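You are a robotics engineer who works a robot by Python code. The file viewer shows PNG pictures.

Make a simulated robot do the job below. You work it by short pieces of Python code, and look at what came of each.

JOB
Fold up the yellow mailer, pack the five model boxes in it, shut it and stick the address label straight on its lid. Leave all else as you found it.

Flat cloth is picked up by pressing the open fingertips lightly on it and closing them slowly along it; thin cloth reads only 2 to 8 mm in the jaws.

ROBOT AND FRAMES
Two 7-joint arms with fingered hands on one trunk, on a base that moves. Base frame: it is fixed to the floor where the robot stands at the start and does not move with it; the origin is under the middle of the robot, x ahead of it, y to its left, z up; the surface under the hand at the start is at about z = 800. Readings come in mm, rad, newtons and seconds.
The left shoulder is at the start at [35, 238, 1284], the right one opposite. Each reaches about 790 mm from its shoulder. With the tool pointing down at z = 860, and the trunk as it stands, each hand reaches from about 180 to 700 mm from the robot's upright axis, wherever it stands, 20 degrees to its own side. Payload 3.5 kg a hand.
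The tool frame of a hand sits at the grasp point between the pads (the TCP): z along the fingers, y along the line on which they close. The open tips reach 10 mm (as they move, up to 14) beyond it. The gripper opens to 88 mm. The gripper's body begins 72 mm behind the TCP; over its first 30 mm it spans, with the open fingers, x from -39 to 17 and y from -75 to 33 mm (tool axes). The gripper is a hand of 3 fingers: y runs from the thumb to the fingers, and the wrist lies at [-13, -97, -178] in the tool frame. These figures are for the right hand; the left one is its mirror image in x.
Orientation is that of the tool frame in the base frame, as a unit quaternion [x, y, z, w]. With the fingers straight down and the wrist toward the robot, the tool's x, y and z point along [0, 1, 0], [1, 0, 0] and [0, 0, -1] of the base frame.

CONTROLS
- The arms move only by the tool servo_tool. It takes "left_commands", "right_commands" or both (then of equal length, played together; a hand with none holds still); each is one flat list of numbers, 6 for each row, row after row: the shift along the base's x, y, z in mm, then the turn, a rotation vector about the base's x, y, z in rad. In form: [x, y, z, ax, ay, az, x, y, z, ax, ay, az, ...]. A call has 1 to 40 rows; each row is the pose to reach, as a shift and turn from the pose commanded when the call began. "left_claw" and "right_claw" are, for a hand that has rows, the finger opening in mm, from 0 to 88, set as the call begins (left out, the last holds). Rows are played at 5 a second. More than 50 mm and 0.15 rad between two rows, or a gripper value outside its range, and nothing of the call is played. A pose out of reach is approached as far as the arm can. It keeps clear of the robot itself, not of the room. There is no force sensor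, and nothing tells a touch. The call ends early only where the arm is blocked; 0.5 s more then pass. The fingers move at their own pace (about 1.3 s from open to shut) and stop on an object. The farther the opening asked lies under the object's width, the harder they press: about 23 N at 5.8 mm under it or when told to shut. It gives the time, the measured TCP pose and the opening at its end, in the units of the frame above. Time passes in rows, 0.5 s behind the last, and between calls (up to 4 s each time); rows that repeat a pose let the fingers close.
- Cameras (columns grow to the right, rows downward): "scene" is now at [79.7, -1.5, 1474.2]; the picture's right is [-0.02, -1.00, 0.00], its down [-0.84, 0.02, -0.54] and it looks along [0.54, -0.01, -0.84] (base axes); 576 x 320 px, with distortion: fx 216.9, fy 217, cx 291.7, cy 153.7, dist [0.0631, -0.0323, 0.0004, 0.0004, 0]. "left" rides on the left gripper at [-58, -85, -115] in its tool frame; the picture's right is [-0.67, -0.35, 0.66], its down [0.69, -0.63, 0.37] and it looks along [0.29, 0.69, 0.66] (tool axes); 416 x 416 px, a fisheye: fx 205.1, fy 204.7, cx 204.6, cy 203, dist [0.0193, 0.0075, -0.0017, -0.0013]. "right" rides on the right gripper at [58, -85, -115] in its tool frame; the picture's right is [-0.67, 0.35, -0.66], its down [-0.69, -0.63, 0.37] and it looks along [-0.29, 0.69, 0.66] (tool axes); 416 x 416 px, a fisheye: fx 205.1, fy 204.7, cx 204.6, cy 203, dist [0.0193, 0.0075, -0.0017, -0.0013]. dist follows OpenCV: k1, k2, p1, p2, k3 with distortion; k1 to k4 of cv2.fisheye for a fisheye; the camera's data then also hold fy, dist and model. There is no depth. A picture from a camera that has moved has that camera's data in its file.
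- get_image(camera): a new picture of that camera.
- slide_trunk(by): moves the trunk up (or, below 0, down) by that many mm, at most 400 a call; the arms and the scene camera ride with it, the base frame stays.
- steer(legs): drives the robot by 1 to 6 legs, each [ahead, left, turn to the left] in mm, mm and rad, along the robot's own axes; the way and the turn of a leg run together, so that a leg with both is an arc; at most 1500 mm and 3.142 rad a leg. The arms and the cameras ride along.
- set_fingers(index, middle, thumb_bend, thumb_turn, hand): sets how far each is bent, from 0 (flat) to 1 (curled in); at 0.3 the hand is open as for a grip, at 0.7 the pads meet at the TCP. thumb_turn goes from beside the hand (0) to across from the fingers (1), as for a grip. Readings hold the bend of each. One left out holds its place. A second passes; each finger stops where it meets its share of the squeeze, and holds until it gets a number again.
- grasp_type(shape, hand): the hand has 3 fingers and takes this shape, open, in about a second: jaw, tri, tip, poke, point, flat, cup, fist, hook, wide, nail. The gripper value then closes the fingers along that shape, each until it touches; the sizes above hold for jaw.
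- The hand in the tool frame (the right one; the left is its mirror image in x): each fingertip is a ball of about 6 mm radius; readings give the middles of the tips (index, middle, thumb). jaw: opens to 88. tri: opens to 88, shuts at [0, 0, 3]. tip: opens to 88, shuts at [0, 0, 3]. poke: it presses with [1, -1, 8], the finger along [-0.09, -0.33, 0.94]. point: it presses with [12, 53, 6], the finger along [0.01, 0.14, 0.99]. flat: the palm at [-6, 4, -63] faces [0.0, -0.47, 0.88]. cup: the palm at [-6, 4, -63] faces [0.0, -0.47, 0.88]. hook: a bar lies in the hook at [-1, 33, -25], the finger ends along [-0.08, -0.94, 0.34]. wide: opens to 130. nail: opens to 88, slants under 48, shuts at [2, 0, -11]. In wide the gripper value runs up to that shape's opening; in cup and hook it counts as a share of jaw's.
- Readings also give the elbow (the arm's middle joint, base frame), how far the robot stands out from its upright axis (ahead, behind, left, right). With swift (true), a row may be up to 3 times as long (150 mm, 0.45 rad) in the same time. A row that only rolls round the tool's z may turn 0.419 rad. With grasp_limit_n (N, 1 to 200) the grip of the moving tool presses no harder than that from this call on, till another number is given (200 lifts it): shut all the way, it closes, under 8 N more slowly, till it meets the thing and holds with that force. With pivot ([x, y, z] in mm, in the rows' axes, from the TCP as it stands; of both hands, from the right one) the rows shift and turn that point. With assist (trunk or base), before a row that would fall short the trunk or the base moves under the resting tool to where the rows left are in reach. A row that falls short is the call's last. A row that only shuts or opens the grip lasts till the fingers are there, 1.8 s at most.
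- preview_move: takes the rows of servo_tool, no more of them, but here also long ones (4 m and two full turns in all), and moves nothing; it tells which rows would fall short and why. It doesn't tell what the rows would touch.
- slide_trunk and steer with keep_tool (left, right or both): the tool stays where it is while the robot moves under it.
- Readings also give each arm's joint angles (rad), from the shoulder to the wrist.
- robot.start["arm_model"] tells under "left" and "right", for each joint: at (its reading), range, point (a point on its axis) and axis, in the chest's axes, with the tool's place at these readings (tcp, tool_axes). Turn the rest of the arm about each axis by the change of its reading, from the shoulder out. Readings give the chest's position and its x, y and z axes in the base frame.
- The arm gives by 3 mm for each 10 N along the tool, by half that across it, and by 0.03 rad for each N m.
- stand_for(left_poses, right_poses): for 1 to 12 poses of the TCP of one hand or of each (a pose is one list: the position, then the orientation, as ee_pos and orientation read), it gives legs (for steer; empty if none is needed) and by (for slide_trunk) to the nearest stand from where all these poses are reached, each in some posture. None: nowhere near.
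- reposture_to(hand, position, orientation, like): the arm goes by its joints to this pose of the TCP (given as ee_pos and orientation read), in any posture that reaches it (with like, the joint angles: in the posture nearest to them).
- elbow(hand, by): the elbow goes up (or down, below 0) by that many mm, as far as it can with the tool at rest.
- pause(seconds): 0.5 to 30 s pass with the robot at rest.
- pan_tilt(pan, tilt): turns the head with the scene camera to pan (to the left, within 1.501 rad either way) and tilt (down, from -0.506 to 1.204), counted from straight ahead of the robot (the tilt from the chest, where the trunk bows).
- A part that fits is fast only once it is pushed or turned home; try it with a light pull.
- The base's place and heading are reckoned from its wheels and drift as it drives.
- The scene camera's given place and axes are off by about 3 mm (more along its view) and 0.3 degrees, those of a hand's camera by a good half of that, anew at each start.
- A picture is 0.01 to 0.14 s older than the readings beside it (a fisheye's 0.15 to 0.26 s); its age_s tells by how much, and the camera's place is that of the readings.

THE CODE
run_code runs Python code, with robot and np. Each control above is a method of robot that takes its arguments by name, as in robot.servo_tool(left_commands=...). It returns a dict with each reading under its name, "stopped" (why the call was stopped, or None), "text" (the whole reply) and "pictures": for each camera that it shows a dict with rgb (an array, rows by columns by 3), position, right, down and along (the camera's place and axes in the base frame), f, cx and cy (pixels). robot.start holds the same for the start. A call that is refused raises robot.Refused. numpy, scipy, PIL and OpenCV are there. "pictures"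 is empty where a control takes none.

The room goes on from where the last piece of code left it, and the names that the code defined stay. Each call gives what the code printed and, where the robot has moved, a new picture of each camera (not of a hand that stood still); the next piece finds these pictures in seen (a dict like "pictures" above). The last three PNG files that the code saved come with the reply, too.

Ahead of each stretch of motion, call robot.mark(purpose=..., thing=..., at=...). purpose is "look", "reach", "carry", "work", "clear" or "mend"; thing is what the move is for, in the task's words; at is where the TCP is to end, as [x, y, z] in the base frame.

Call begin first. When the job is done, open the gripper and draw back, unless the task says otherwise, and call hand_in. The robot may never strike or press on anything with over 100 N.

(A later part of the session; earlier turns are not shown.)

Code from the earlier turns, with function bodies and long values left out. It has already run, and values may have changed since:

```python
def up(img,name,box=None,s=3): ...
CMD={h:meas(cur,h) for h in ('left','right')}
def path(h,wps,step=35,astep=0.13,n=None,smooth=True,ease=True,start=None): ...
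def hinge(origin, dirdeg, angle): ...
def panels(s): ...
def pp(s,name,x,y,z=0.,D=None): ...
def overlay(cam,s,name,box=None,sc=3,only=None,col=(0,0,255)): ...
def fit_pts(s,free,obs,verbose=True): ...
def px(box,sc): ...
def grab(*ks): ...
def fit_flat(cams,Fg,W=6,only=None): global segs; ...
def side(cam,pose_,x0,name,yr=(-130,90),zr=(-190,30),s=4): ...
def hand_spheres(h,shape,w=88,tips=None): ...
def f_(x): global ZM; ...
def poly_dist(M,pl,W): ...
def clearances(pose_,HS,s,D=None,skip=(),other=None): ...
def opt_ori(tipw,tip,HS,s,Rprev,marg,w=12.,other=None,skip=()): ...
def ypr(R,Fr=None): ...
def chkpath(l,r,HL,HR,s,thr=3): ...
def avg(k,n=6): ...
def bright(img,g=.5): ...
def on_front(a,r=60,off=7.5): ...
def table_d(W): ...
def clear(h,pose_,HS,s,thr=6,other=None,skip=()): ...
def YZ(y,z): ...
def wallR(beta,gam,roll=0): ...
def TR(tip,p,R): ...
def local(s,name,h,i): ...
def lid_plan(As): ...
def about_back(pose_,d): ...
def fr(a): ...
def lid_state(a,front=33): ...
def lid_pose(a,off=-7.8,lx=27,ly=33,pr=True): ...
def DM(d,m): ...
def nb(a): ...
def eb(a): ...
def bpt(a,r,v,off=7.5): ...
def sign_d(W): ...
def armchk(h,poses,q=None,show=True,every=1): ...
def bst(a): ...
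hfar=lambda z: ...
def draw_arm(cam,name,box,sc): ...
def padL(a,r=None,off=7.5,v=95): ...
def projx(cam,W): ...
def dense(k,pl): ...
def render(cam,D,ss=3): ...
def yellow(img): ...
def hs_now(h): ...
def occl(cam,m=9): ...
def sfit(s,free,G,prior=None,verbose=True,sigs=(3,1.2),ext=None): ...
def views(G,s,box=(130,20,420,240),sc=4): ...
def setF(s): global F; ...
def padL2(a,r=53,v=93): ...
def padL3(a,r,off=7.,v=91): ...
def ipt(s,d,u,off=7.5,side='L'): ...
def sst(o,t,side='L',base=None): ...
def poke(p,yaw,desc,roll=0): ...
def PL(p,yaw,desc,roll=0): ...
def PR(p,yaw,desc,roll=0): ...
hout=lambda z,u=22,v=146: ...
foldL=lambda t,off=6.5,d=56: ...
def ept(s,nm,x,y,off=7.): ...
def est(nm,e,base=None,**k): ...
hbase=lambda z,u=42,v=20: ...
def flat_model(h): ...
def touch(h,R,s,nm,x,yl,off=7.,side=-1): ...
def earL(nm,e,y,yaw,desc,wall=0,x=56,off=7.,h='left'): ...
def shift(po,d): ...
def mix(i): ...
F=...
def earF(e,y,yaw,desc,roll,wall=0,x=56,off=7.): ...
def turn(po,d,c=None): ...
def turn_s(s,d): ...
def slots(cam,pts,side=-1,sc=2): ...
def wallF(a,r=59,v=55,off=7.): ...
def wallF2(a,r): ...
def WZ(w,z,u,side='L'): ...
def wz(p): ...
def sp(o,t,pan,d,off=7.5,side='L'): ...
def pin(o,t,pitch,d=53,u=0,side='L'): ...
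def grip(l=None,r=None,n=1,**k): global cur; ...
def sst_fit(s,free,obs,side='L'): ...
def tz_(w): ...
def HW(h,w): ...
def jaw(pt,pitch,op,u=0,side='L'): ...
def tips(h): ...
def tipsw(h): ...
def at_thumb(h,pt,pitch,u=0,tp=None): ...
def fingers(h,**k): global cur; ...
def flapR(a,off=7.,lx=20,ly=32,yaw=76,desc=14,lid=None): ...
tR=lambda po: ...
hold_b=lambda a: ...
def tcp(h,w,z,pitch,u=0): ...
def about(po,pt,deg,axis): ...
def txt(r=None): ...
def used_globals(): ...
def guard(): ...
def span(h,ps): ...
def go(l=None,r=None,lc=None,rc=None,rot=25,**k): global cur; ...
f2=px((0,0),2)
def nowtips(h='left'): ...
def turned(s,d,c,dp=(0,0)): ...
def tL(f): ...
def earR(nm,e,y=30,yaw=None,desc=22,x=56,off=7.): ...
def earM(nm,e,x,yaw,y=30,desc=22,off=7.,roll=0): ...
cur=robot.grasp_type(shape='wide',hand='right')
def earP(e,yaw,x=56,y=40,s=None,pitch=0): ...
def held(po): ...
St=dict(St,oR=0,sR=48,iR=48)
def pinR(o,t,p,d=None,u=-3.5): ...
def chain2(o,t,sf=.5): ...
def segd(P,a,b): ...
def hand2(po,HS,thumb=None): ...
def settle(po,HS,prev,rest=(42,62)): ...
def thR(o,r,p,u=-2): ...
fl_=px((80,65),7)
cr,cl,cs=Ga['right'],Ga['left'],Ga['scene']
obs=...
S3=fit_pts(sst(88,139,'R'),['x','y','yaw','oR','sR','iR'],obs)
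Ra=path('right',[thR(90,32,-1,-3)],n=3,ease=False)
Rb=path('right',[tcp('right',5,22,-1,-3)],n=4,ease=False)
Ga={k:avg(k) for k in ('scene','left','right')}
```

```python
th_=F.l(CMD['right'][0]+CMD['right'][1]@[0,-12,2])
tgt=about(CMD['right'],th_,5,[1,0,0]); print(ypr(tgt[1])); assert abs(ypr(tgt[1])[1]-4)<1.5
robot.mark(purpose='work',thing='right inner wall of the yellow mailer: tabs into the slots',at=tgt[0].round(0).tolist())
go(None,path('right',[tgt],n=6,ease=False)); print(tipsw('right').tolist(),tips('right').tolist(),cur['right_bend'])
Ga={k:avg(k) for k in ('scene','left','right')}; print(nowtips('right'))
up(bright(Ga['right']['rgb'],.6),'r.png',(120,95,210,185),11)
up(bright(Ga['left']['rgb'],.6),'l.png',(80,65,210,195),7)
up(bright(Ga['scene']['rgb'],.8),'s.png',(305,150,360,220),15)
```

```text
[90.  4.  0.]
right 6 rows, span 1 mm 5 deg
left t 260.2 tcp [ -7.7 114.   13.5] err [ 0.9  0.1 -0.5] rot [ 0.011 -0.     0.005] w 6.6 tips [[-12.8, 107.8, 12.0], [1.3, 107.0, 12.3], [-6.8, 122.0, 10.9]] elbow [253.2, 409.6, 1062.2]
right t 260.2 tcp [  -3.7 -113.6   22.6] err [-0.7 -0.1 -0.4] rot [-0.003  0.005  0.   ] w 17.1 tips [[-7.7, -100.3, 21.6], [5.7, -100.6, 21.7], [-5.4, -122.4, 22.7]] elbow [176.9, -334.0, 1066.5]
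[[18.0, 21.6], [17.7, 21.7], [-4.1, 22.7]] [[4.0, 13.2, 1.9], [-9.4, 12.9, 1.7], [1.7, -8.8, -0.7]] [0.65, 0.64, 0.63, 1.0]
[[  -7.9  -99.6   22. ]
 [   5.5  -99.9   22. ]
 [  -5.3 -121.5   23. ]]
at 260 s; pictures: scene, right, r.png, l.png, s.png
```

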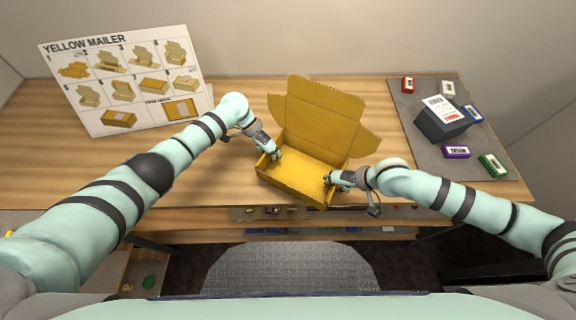

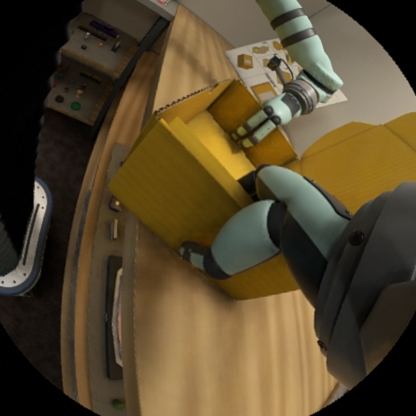

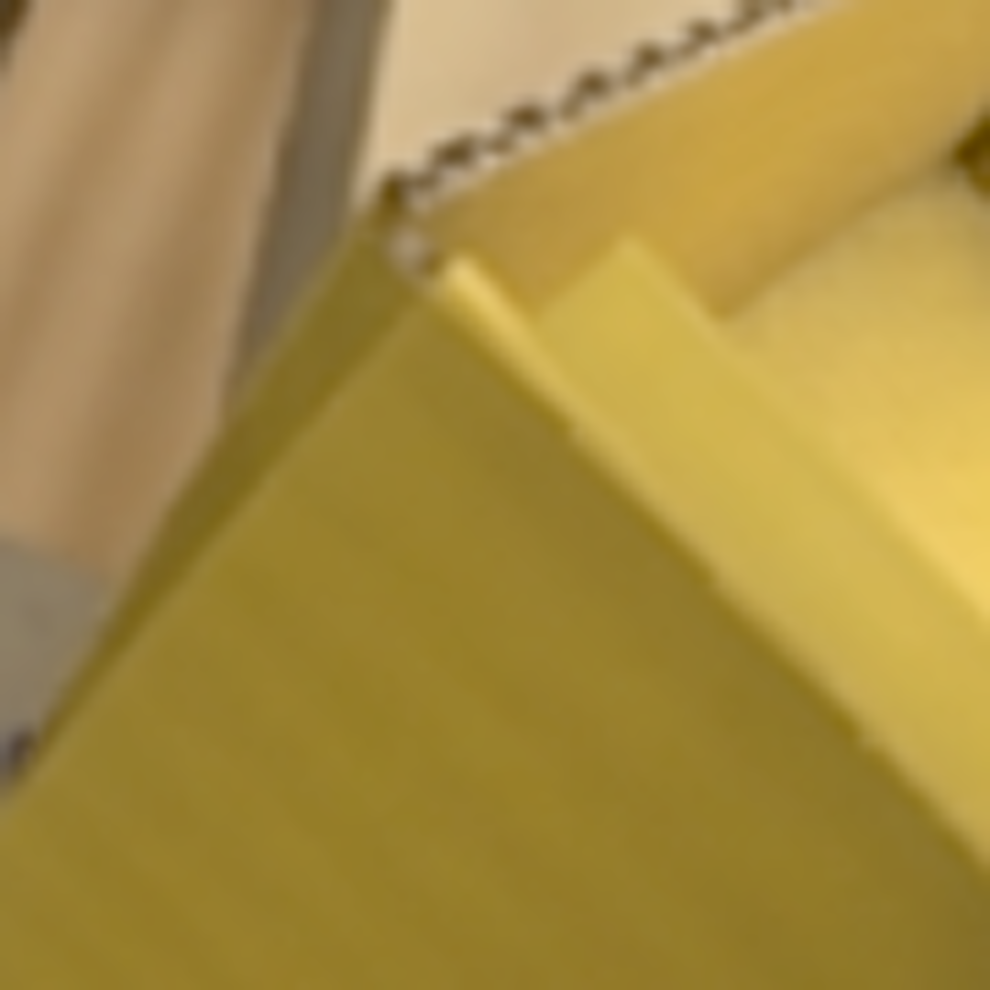

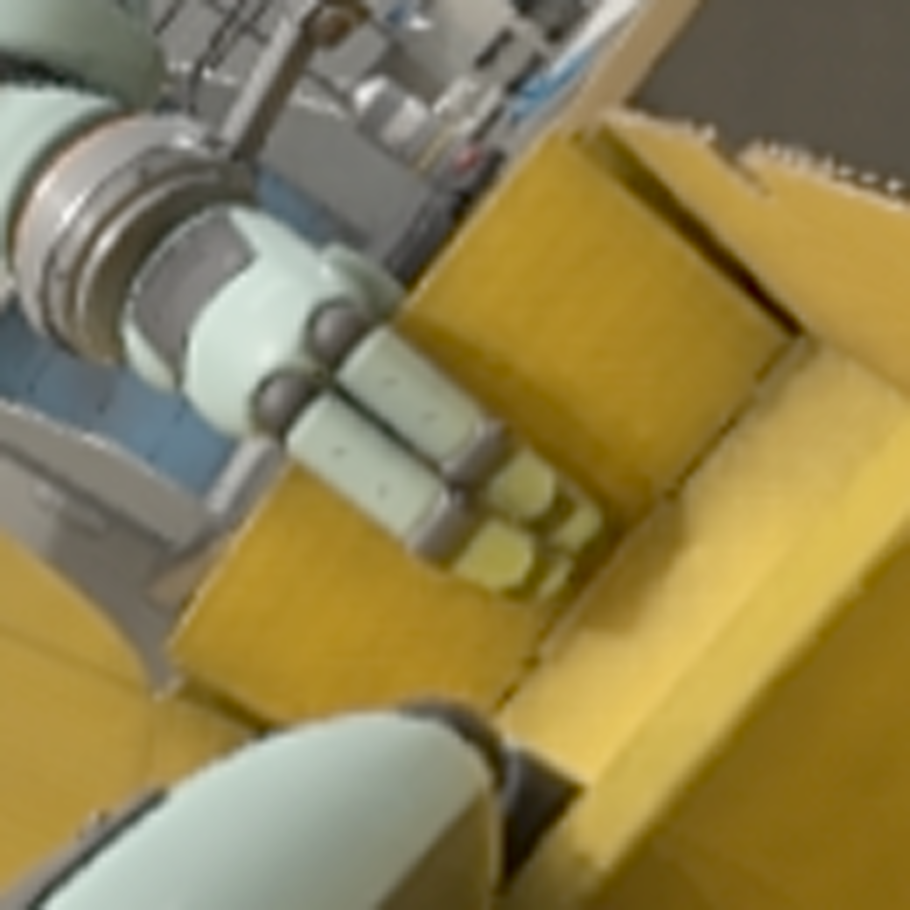

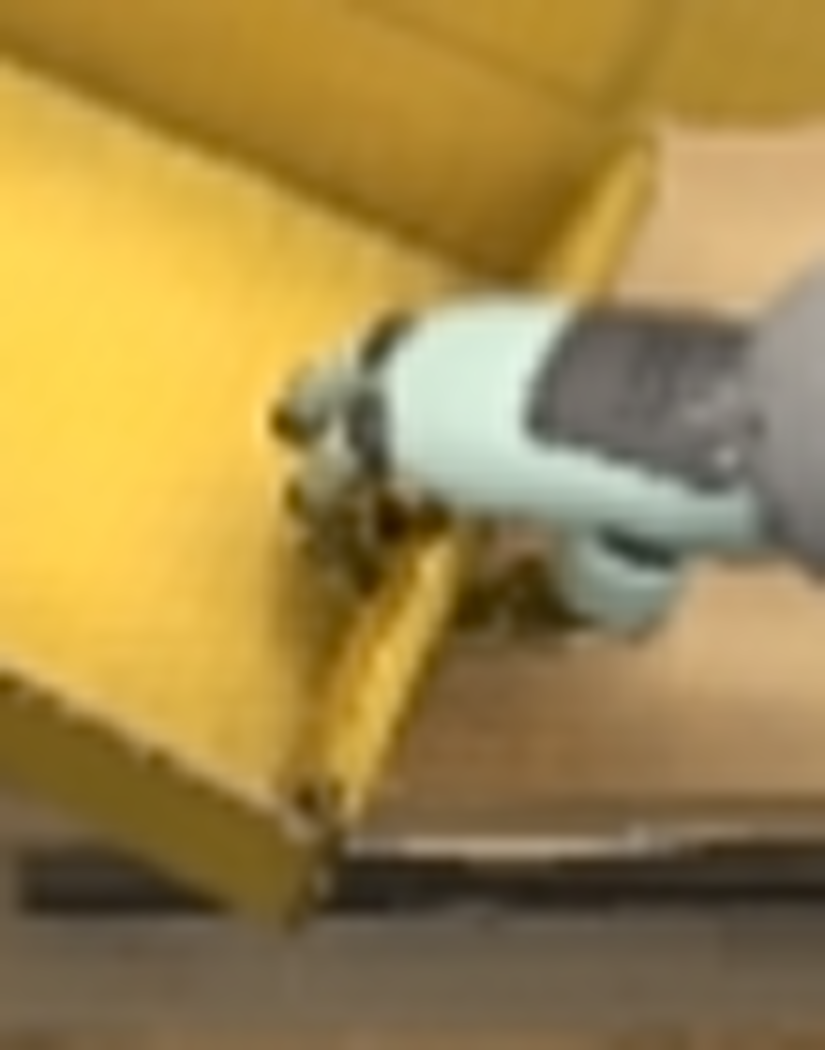

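```python
tgt=about(CMD['right'],th_,-2.5,[1,0,0]); tgt=shift(tgt,[0,0,-3.5]); print(ypr(tgt[1]),F.l(tgt[0]))
robot.mark(purpose='work',thing='right inner wall of the yellow mailer: press its top down',at=tgt[0].round(0).tolist())
go(None,path('right',[tgt],n=6,ease=False)); print(tipsw('right').tolist(),tips('right').tolist(),cur['right_bend'])
Ga={k:avg(k) for k in ('scene','left','right')}; print(nowtips('right'))
up(bright(Ga['right']['rgb'],.6),'r.png',(120,95,210,185),11)
up(bright(Ga['left']['rgb'],.6),'l.png',(80,65,210,195),7)
up(bright(Ga['scene']['rgb'],.8),'s.png',(305,150,360,220),15)
```

```text
[90.  1.  0.] [  -3.         -113.38954315   19.02317152]
right 6 rows, span 4 mm 2 deg
left t 261.5 tcp [ -7.9 114.2  13.5] err [ 0.7  0.3 -0.5] rot [ 0.011 -0.     0.005] w 6.6 tips [[-13.0, 107.9, 12.0], [1.1, 107.1, 12.3], [-6.5, 123.5, 10.3]] elbow [253.2, 409.6, 1062.2]
right t 261.5 tcp [  -4.4 -112.5   19.3] err [-1.4  0.9  0.3] rot [0.004 0.003 0.002] w 16.3 tips [[-8.5, -101.3, 17.8], [4.0, -100.3, 17.9], [-6.1, -121.3, 19.7]] elbow [183.9, -329.2, 1065.7]
[[17.0, 17.8], [18.0, 17.9], [-3.0, 19.7]] [[4.1, 11.2, 1.8], [-8.5, 12.2, 1.7], [1.7, -8.8, -0.7]] [0.67, 0.66, 0.63, 1.0]
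[[  -7.9 -101.8   18. ]
 [   4.6 -100.3   18. ]
 [  -5.3 -121.5   19. ]]
at 262 s; pictures: scene, r.png, l.png, s.png
```

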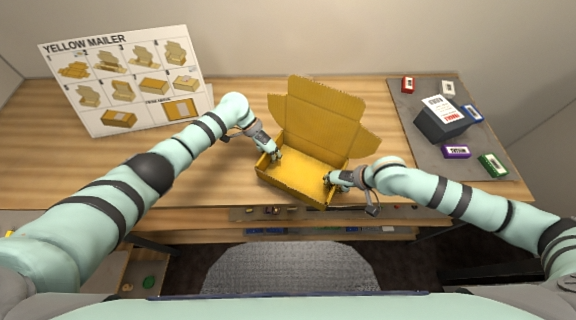

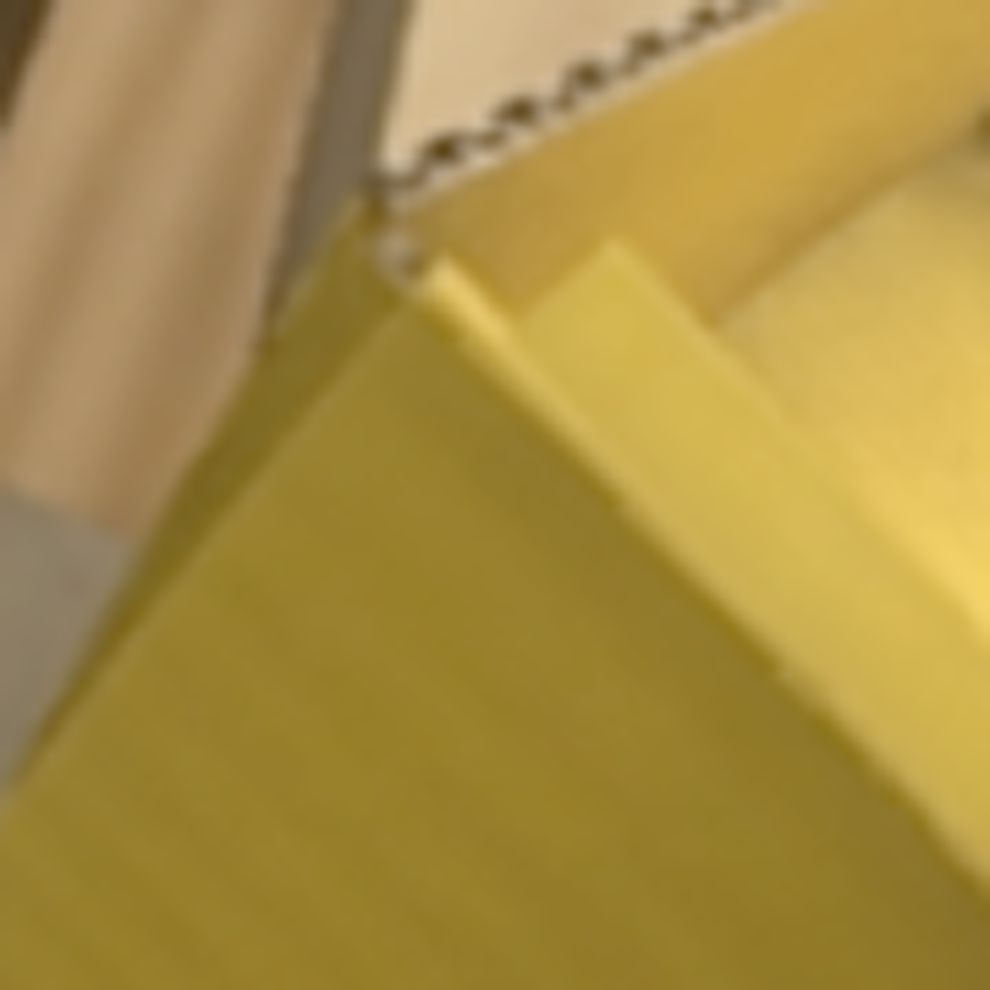

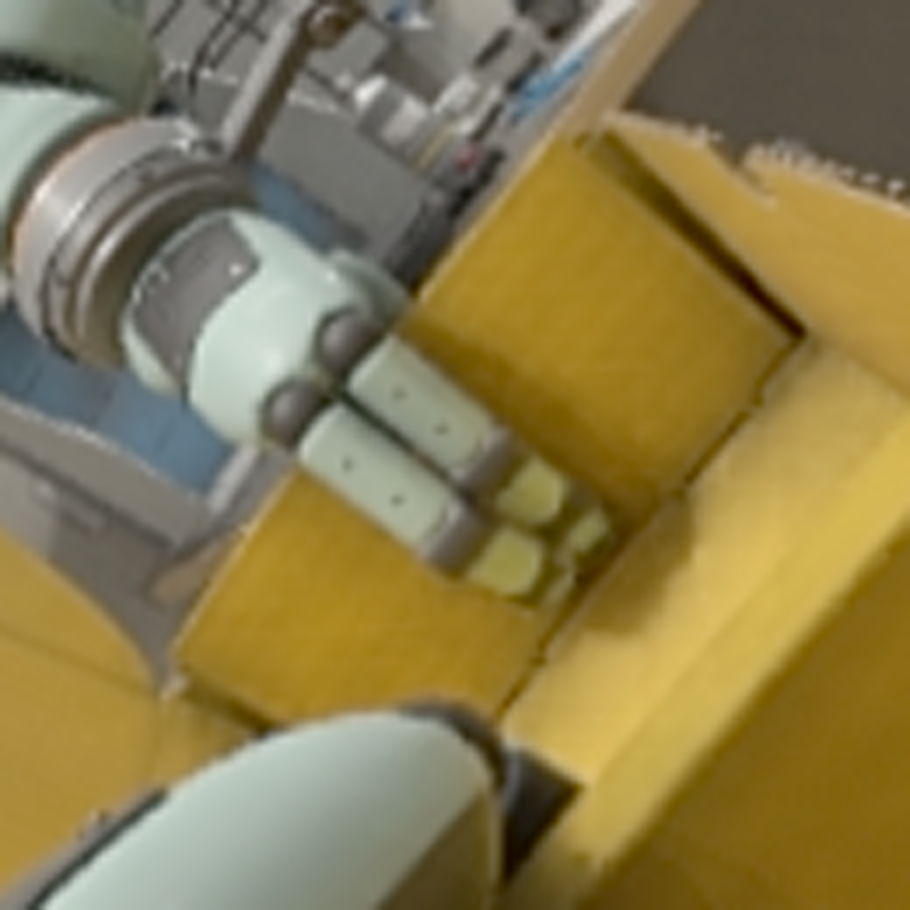

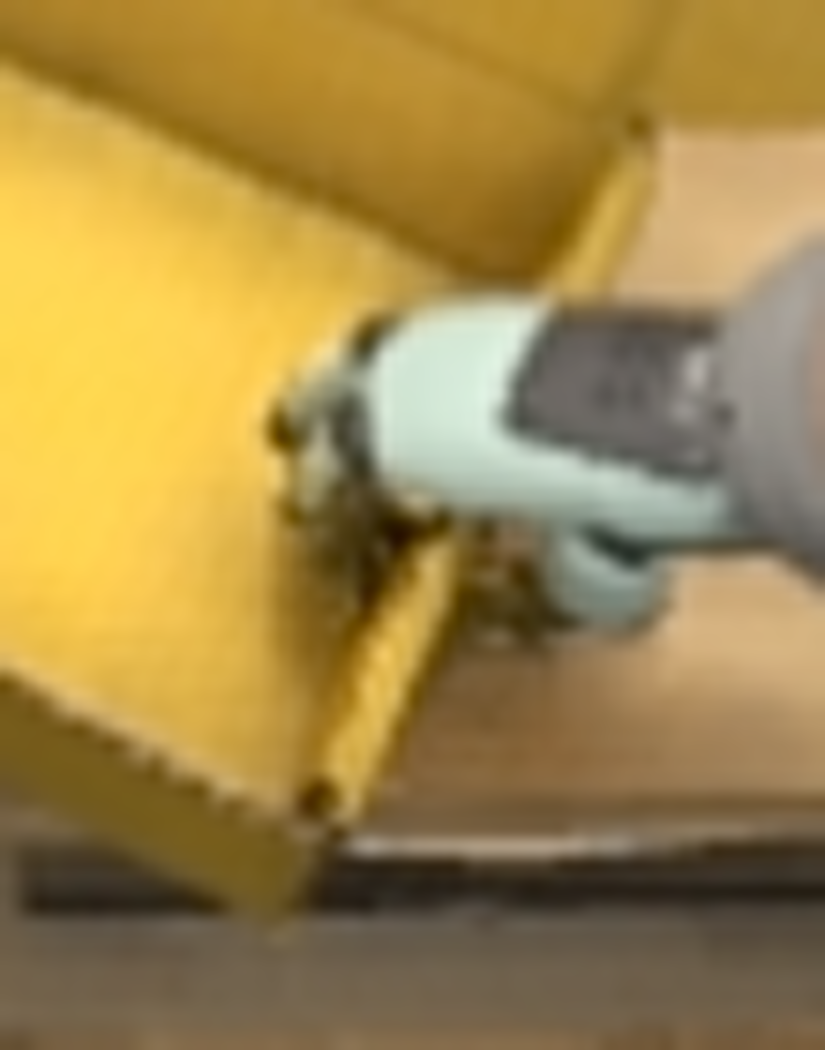

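```python
cr,cl,cs=Ga['right'],Ga['left'],Ga['scene']; fr_=px((120,95),11); fs_=px((305,150),15)
obs=[(cr,fr_(415,300),'oR',73,-77.5,-1.5),(cr,fr_(612,238),'sR',7.3,-74,-1.5),(cr,fr_(512,328),'sR',0,-74,-1.5),(cl,fl_(562,132),'iR',0,-74,-1.5),(cl,fl_(170,650),'iR',0,74,-1.5),(cl,fl_(795,342),'iR',70.5,-71.5,-1.5),(cl,fl_(757,402),'iR',73,-52,-1.5),(cl,fl_(683,493),'iR',73,-29,-1.5),(cl,fl_(542,660),'iR',73,29,-1.5),(cs,fs_(335,815),'sR',3.6,-74,-1.5),(cs,fs_(640,150),'sR',3.6,74,-1.5),(cs,fs_(280,925),'base',-78,-119,0)]
S3=fit_pts(dict(St,oR=90,sR=60,iR=115,eFR=90,eBR=90),['x','y','yaw','oR','sR','iR'],obs); print(local(S3,'oR','right',2),[local(S3,'iR','right',i) for i in (0,1)], F.l(pp(S3,'iR',73,-40)))
overlay(cl,S3,'l.png',(160,95,210,160),16,only=['iR','base']); up(bright(cl['rgb'],.6),'l2.png',(145,100,205,175),14)
```

```text
{'x': 411.8, 'y': 114.4, 'yaw': -24.7, 'oR': 86.2, 'sR': 63.4, 'iR': 120.5} res px [0.6 0.4 0.8 1.4 1.8 1.3 0.6 2.  0.9 1.8 0.7 0.4]
[18.7 -6.4 -6.6] [array([ 60.2,  -8.7, -10.9]), array([ 60.1,   3.9, -11.8])] [ -39.77159269 -112.5264742     5.03297703]
at 262 s; pictures: l.png, l2.png
```

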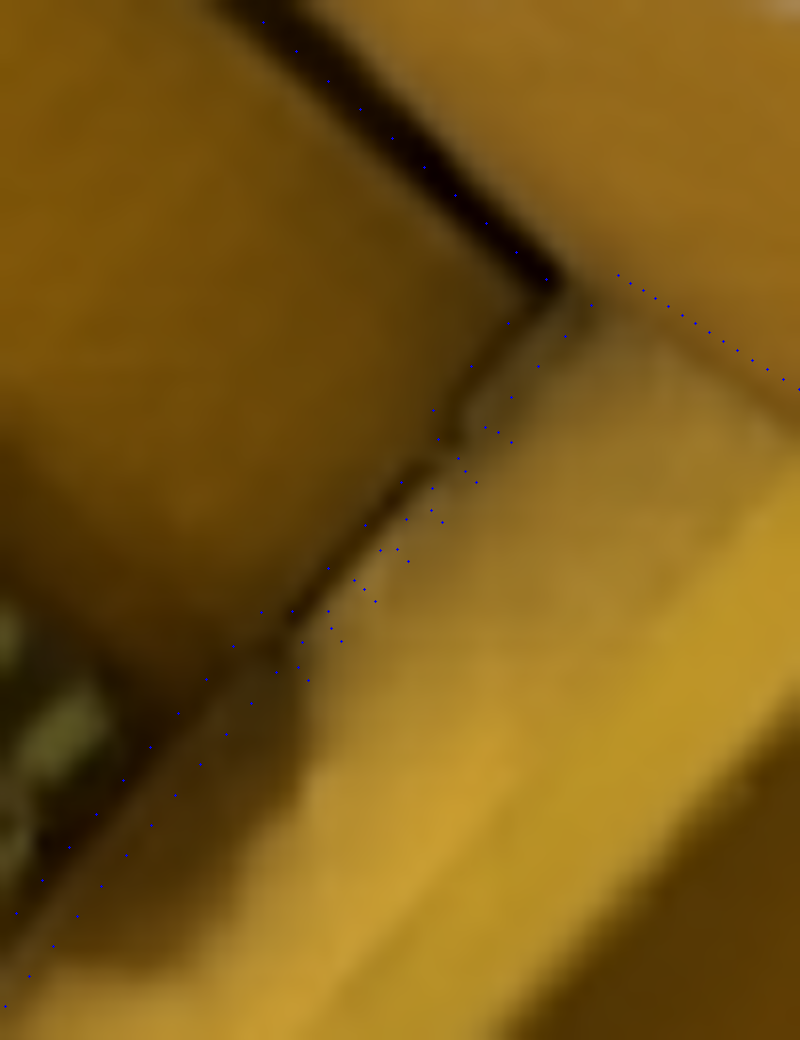

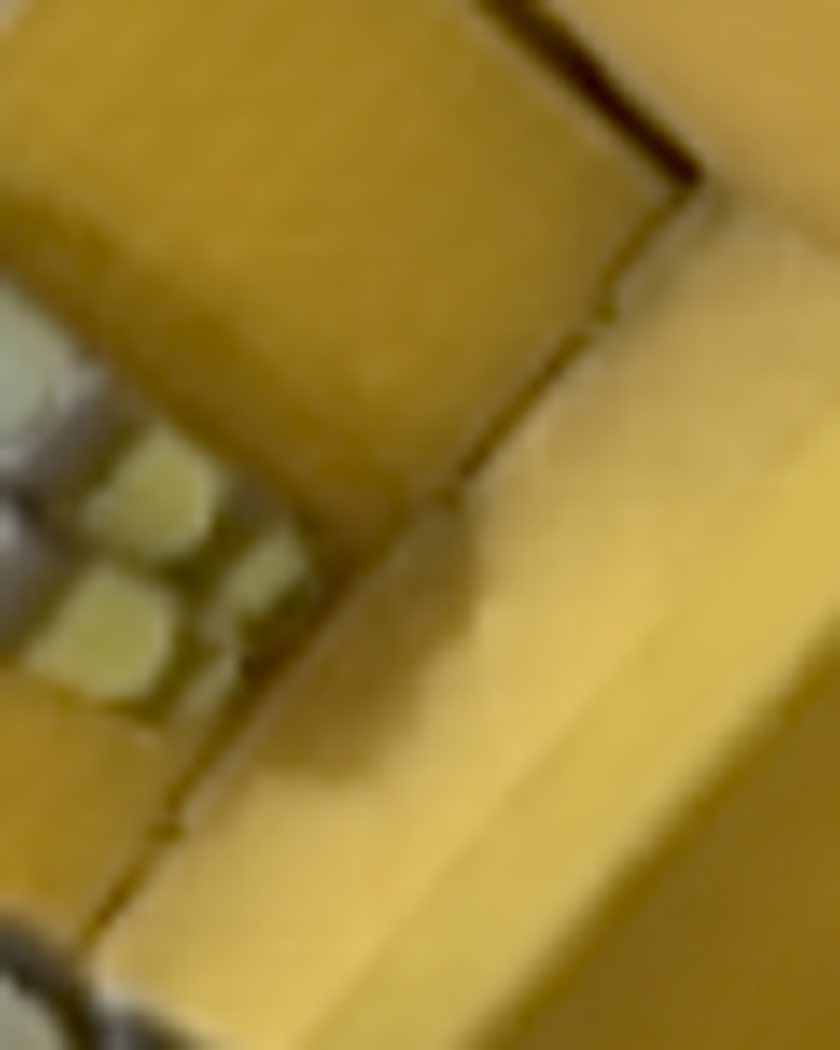

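```python
tgt=tcp('right',5,13,5,-3); print(ypr(tgt[1]),F.l(tgt[0]))
robot.mark(purpose='work',thing='right inner wall of the yellow mailer: press its top down',at=tgt[0].round(0).tolist())
go(None,path('right',[tgt],n=5,ease=False)); print(tipsw('right').tolist(),tips('right').tolist(),cur['right_bend'])
Ga={k:avg(k) for k in ('scene','left','right')}; print(nowtips('right'))
up(bright(Ga['right']['rgb'],.6),'r.png',(120,95,210,185),11)
up(bright(Ga['left']['rgb'],.6),'l2.png',(145,100,205,175),14)
up(bright(Ga['scene']['rgb'],.8),'s.png',(305,150,360,220),15)
```

```text
[90.  5.  0.] [  -3.  -113.3   13. ]
right 5 rows, span 6 mm 4 deg
left t 262.9 tcp [ -8.2 114.3  13.6] err [ 0.5  0.4 -0.4] rot [0.011 0.    0.007] w 6.5 tips [[-13.2, 108.0, 12.1], [2.0, 107.7, 12.9], [-6.8, 123.6, 10.4]] elbow [254.2, 408.4, 1063.7]
right t 262.9 tcp [  -3.9 -114.1   17.2] err [-0.9 -0.8  4.2] rot [-0.003 -0.001 -0.004] w 16.3 tips [[-6.9, -104.8, 17.0], [5.3, -104.1, 17.0], [-4.1, -122.5, 15.8]] elbow [174.2, -333.5, 1060.8]
[[13.5, 17.0], [14.2, 17.0], [-4.2, 15.8]] [[3.1, 9.3, 1.0], [-9.1, 10.0, 1.1], [0.2, -8.4, 0.7]] [0.7, 0.69, 0.63, 1.0]
[[  -8.4 -103.1   13. ]
 [   4.6 -102.5   13. ]
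 [  -3.4 -120.7   13. ]]
at 263 s; pictures: scene, right, r.png, l2.png, s.png
```

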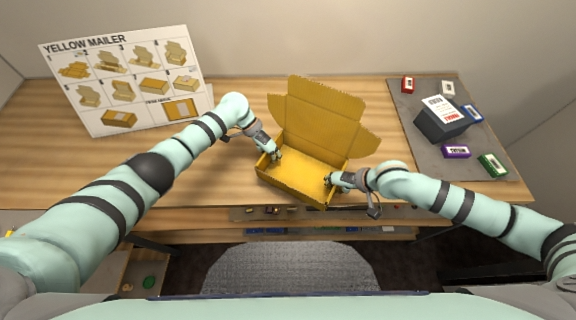

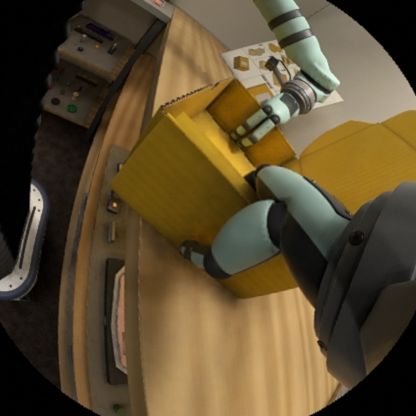

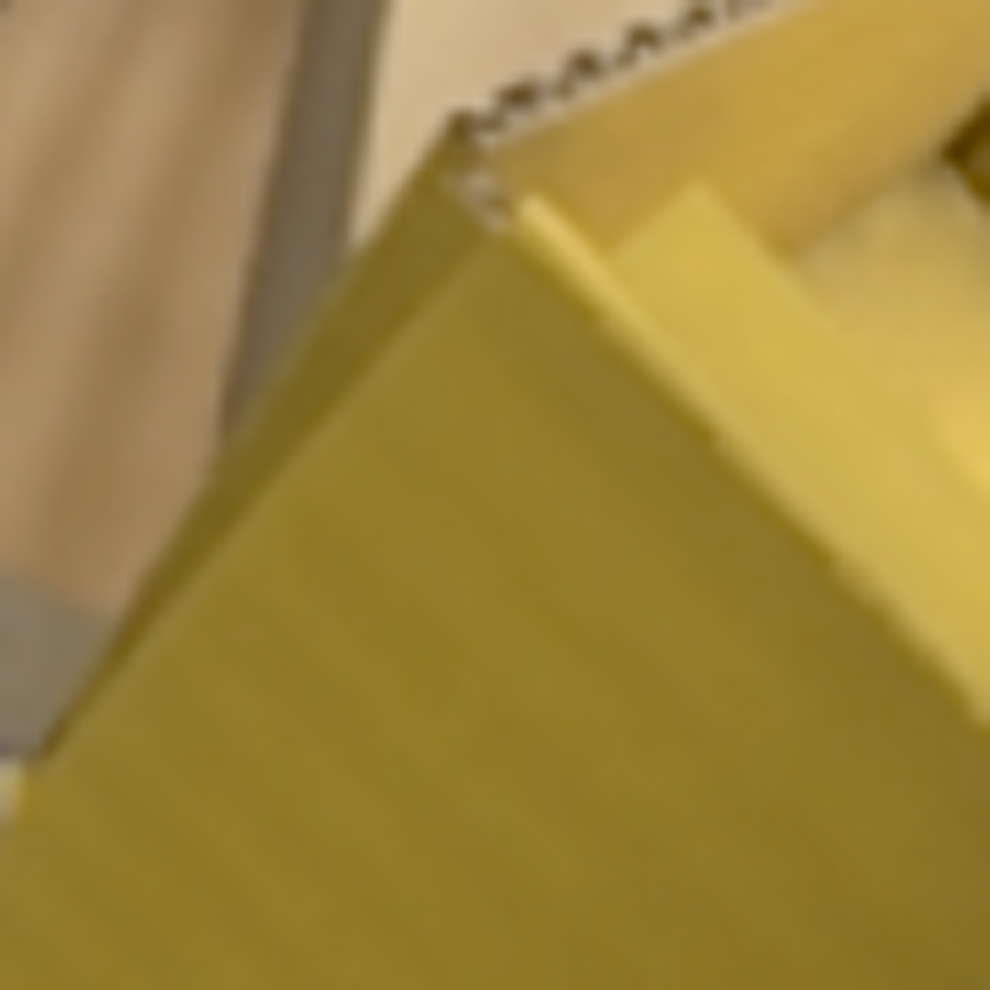

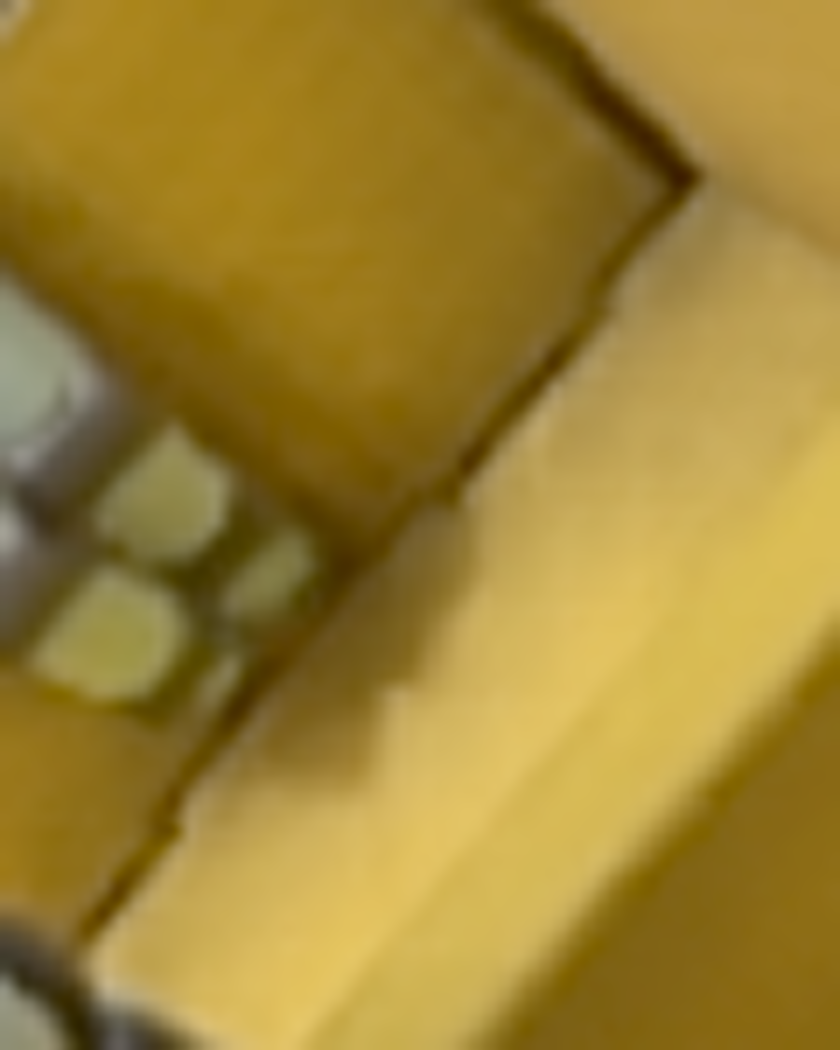

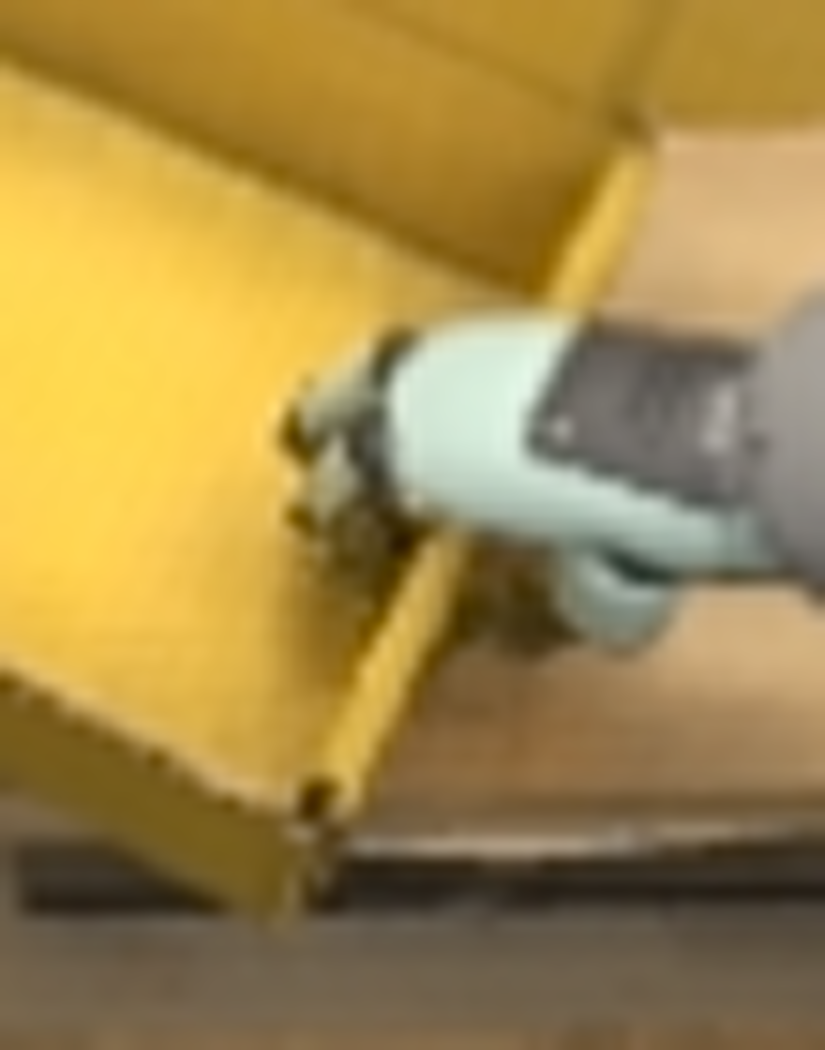

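```python
cr,cl,cs=Ga['right'],Ga['left'],Ga['scene']
up(bright(cr['rgb'],.6),'r.png',(200,70,310,175),9)
up(bright(cl['rgb'],.6),'l.png',(80,65,260,195),6)
obs=[(cr,fr_(503,232),'oR',73,-77.5,-1.5),(cr,fr_(700,183),'sR',7.3,-74,-1.5),(cr,fr_(603,262),'sR',0,-74,-1.5),(cr,fr_(28,785),'oR',40,-77.5,-1.5),(cr,f2(224,368),'oR',0,-77.5,-1.5),(cs,fs_(335,812),'sR',3.6,-74,-1.5),(cs,fs_(635,150),'sR',3.6,74,-1.5)]
obs.pop(3)
S4=fit_pts(S3,['x','y','oR','sR'],obs)
up(bright(cs['rgb'],.8),'s.png',(245,125,360,220),9)
```

```text
{'x': 411.3, 'y': 115.3, 'oR': 87.1, 'sR': 68.5} res px [1.  0.3 0.6 0.  1.9 0.5]
at 263 s; pictures: r.png, l.png, s.png
```

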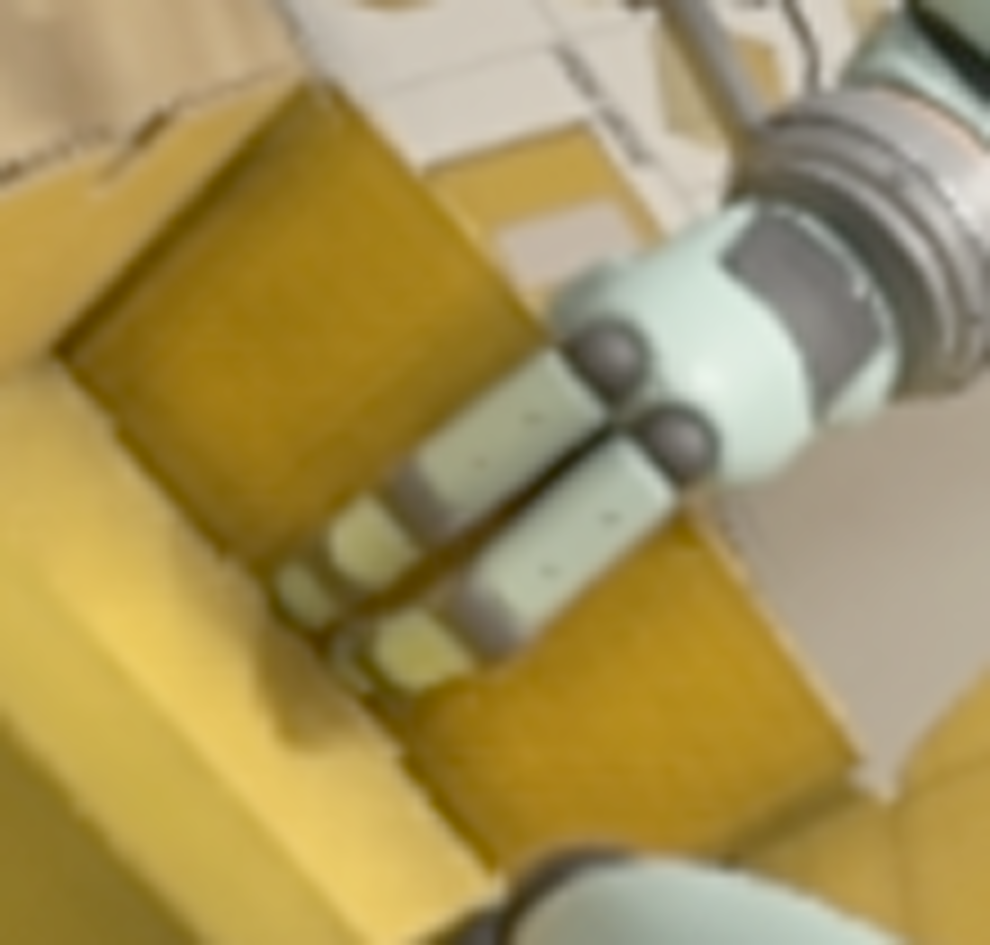

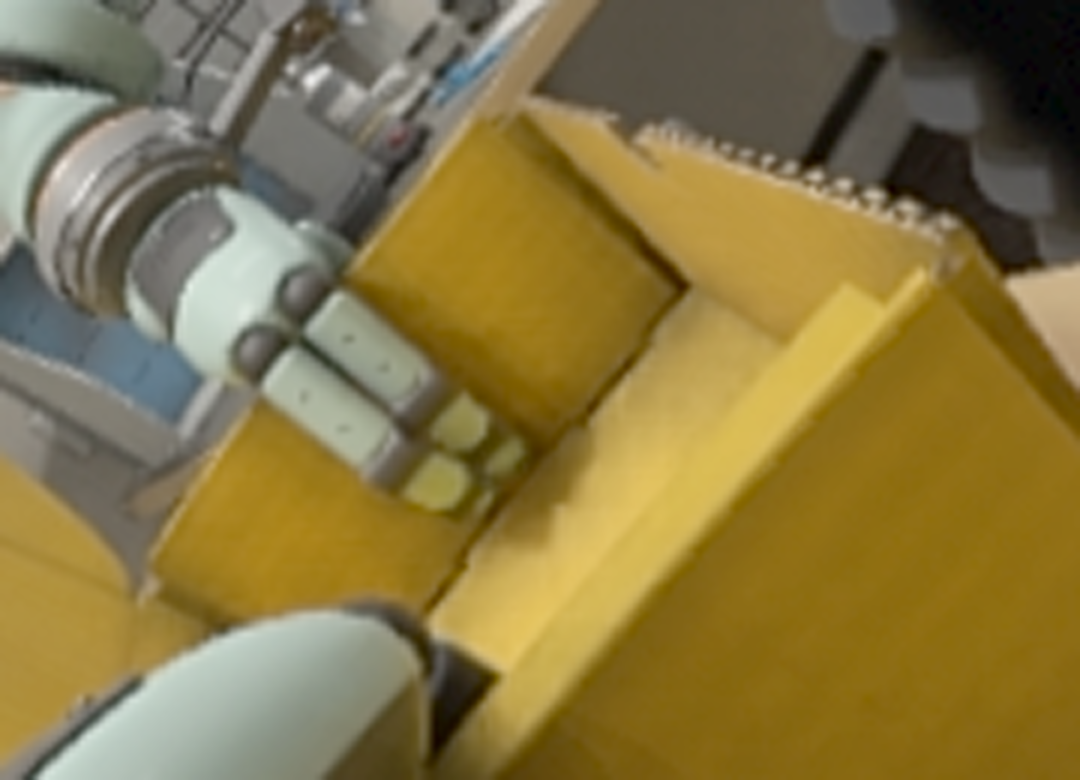

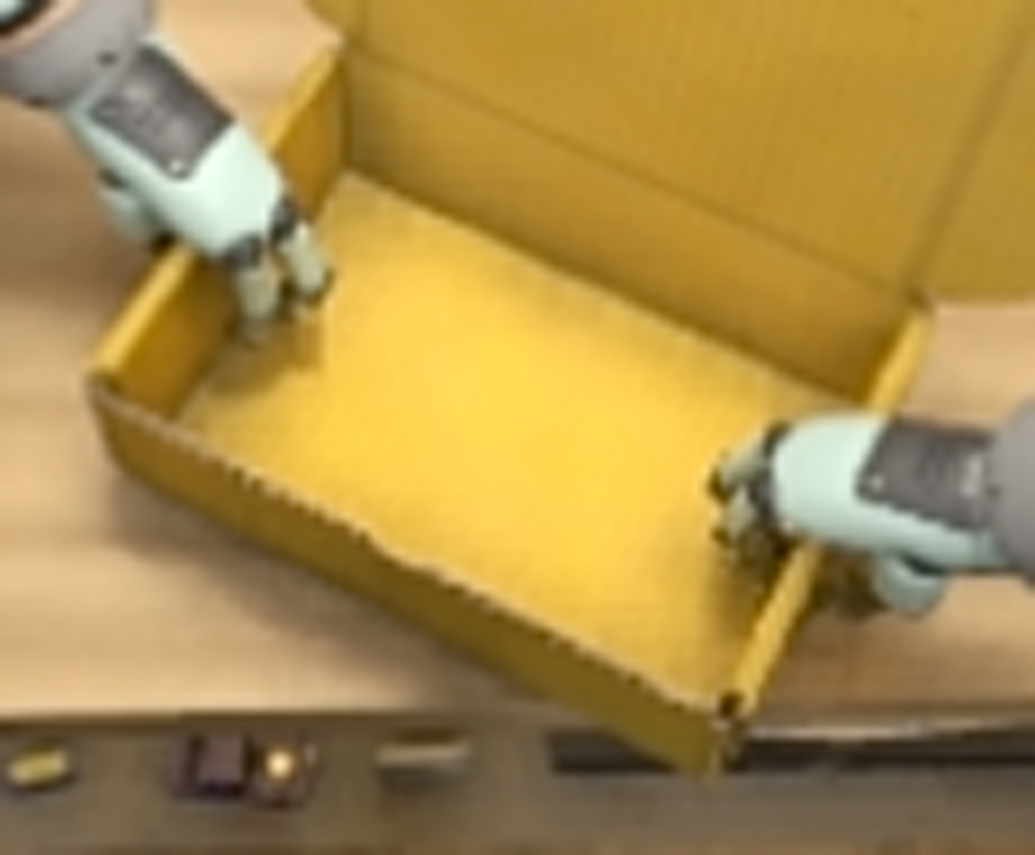

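```python
tgt=tcp('right',4.5,7.5,5,-3)
robot.mark(purpose='work',thing='right inner wall of the yellow mailer: press its top down',at=tgt[0].round(0).tolist())
go(None,path('right',[tgt],n=4,ease=False)); print(tipsw('right').tolist(),tips('right').tolist(),cur['right_bend'])
Ga={k:avg(k) for k in ('scene','left','right')}; print(nowtips('right'))
up(bright(Ga['right']['rgb'],.6),'r.png',(120,95,210,185),11)
up(bright(Ga['left']['rgb'],.6),'l2.png',(145,100,205,175),14)
up(bright(Ga['scene']['rgb'],.8),'s.png',(245,125,360,220),9)
```

```text
right 4 rows, span 6 mm 0 deg
left t 264.2 tcp [ -6.9 114.9  14.4] err [1.7 1.  0.4] rot [ 0.009 -0.001  0.003] w 5.8 tips [[-12.2, 109.2, 13.1], [4.7, 107.7, 14.0], [-5.5, 124.2, 11.2]] elbow [253.7, 407.1, 1058.9]
right t 264.2 tcp [  -6.4 -114.1   15.1] err [-3.4 -0.3  7.6] rot [-0.    -0.005 -0.   ] w 15.3 tips [[-10.9, -107.0, 15.0], [2.2, -104.5, 15.6], [-6.6, -122.4, 13.7]] elbow [173.8, -332.9, 1059.3]
[[11.3, 15.0], [13.8, 15.6], [-4.1, 13.7]] [[4.5, 7.1, 0.7], [-8.6, 9.6, 0.4], [0.2, -8.4, 0.7]] [0.71, 0.7, 0.63, 1.0]
[[  -7.5 -104.9    8. ]
 [   5.4 -104.3    8. ]
 [  -4.4 -121.1    7. ]]
at 264 s; pictures: scene, r.png, l2.png, s.png
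```

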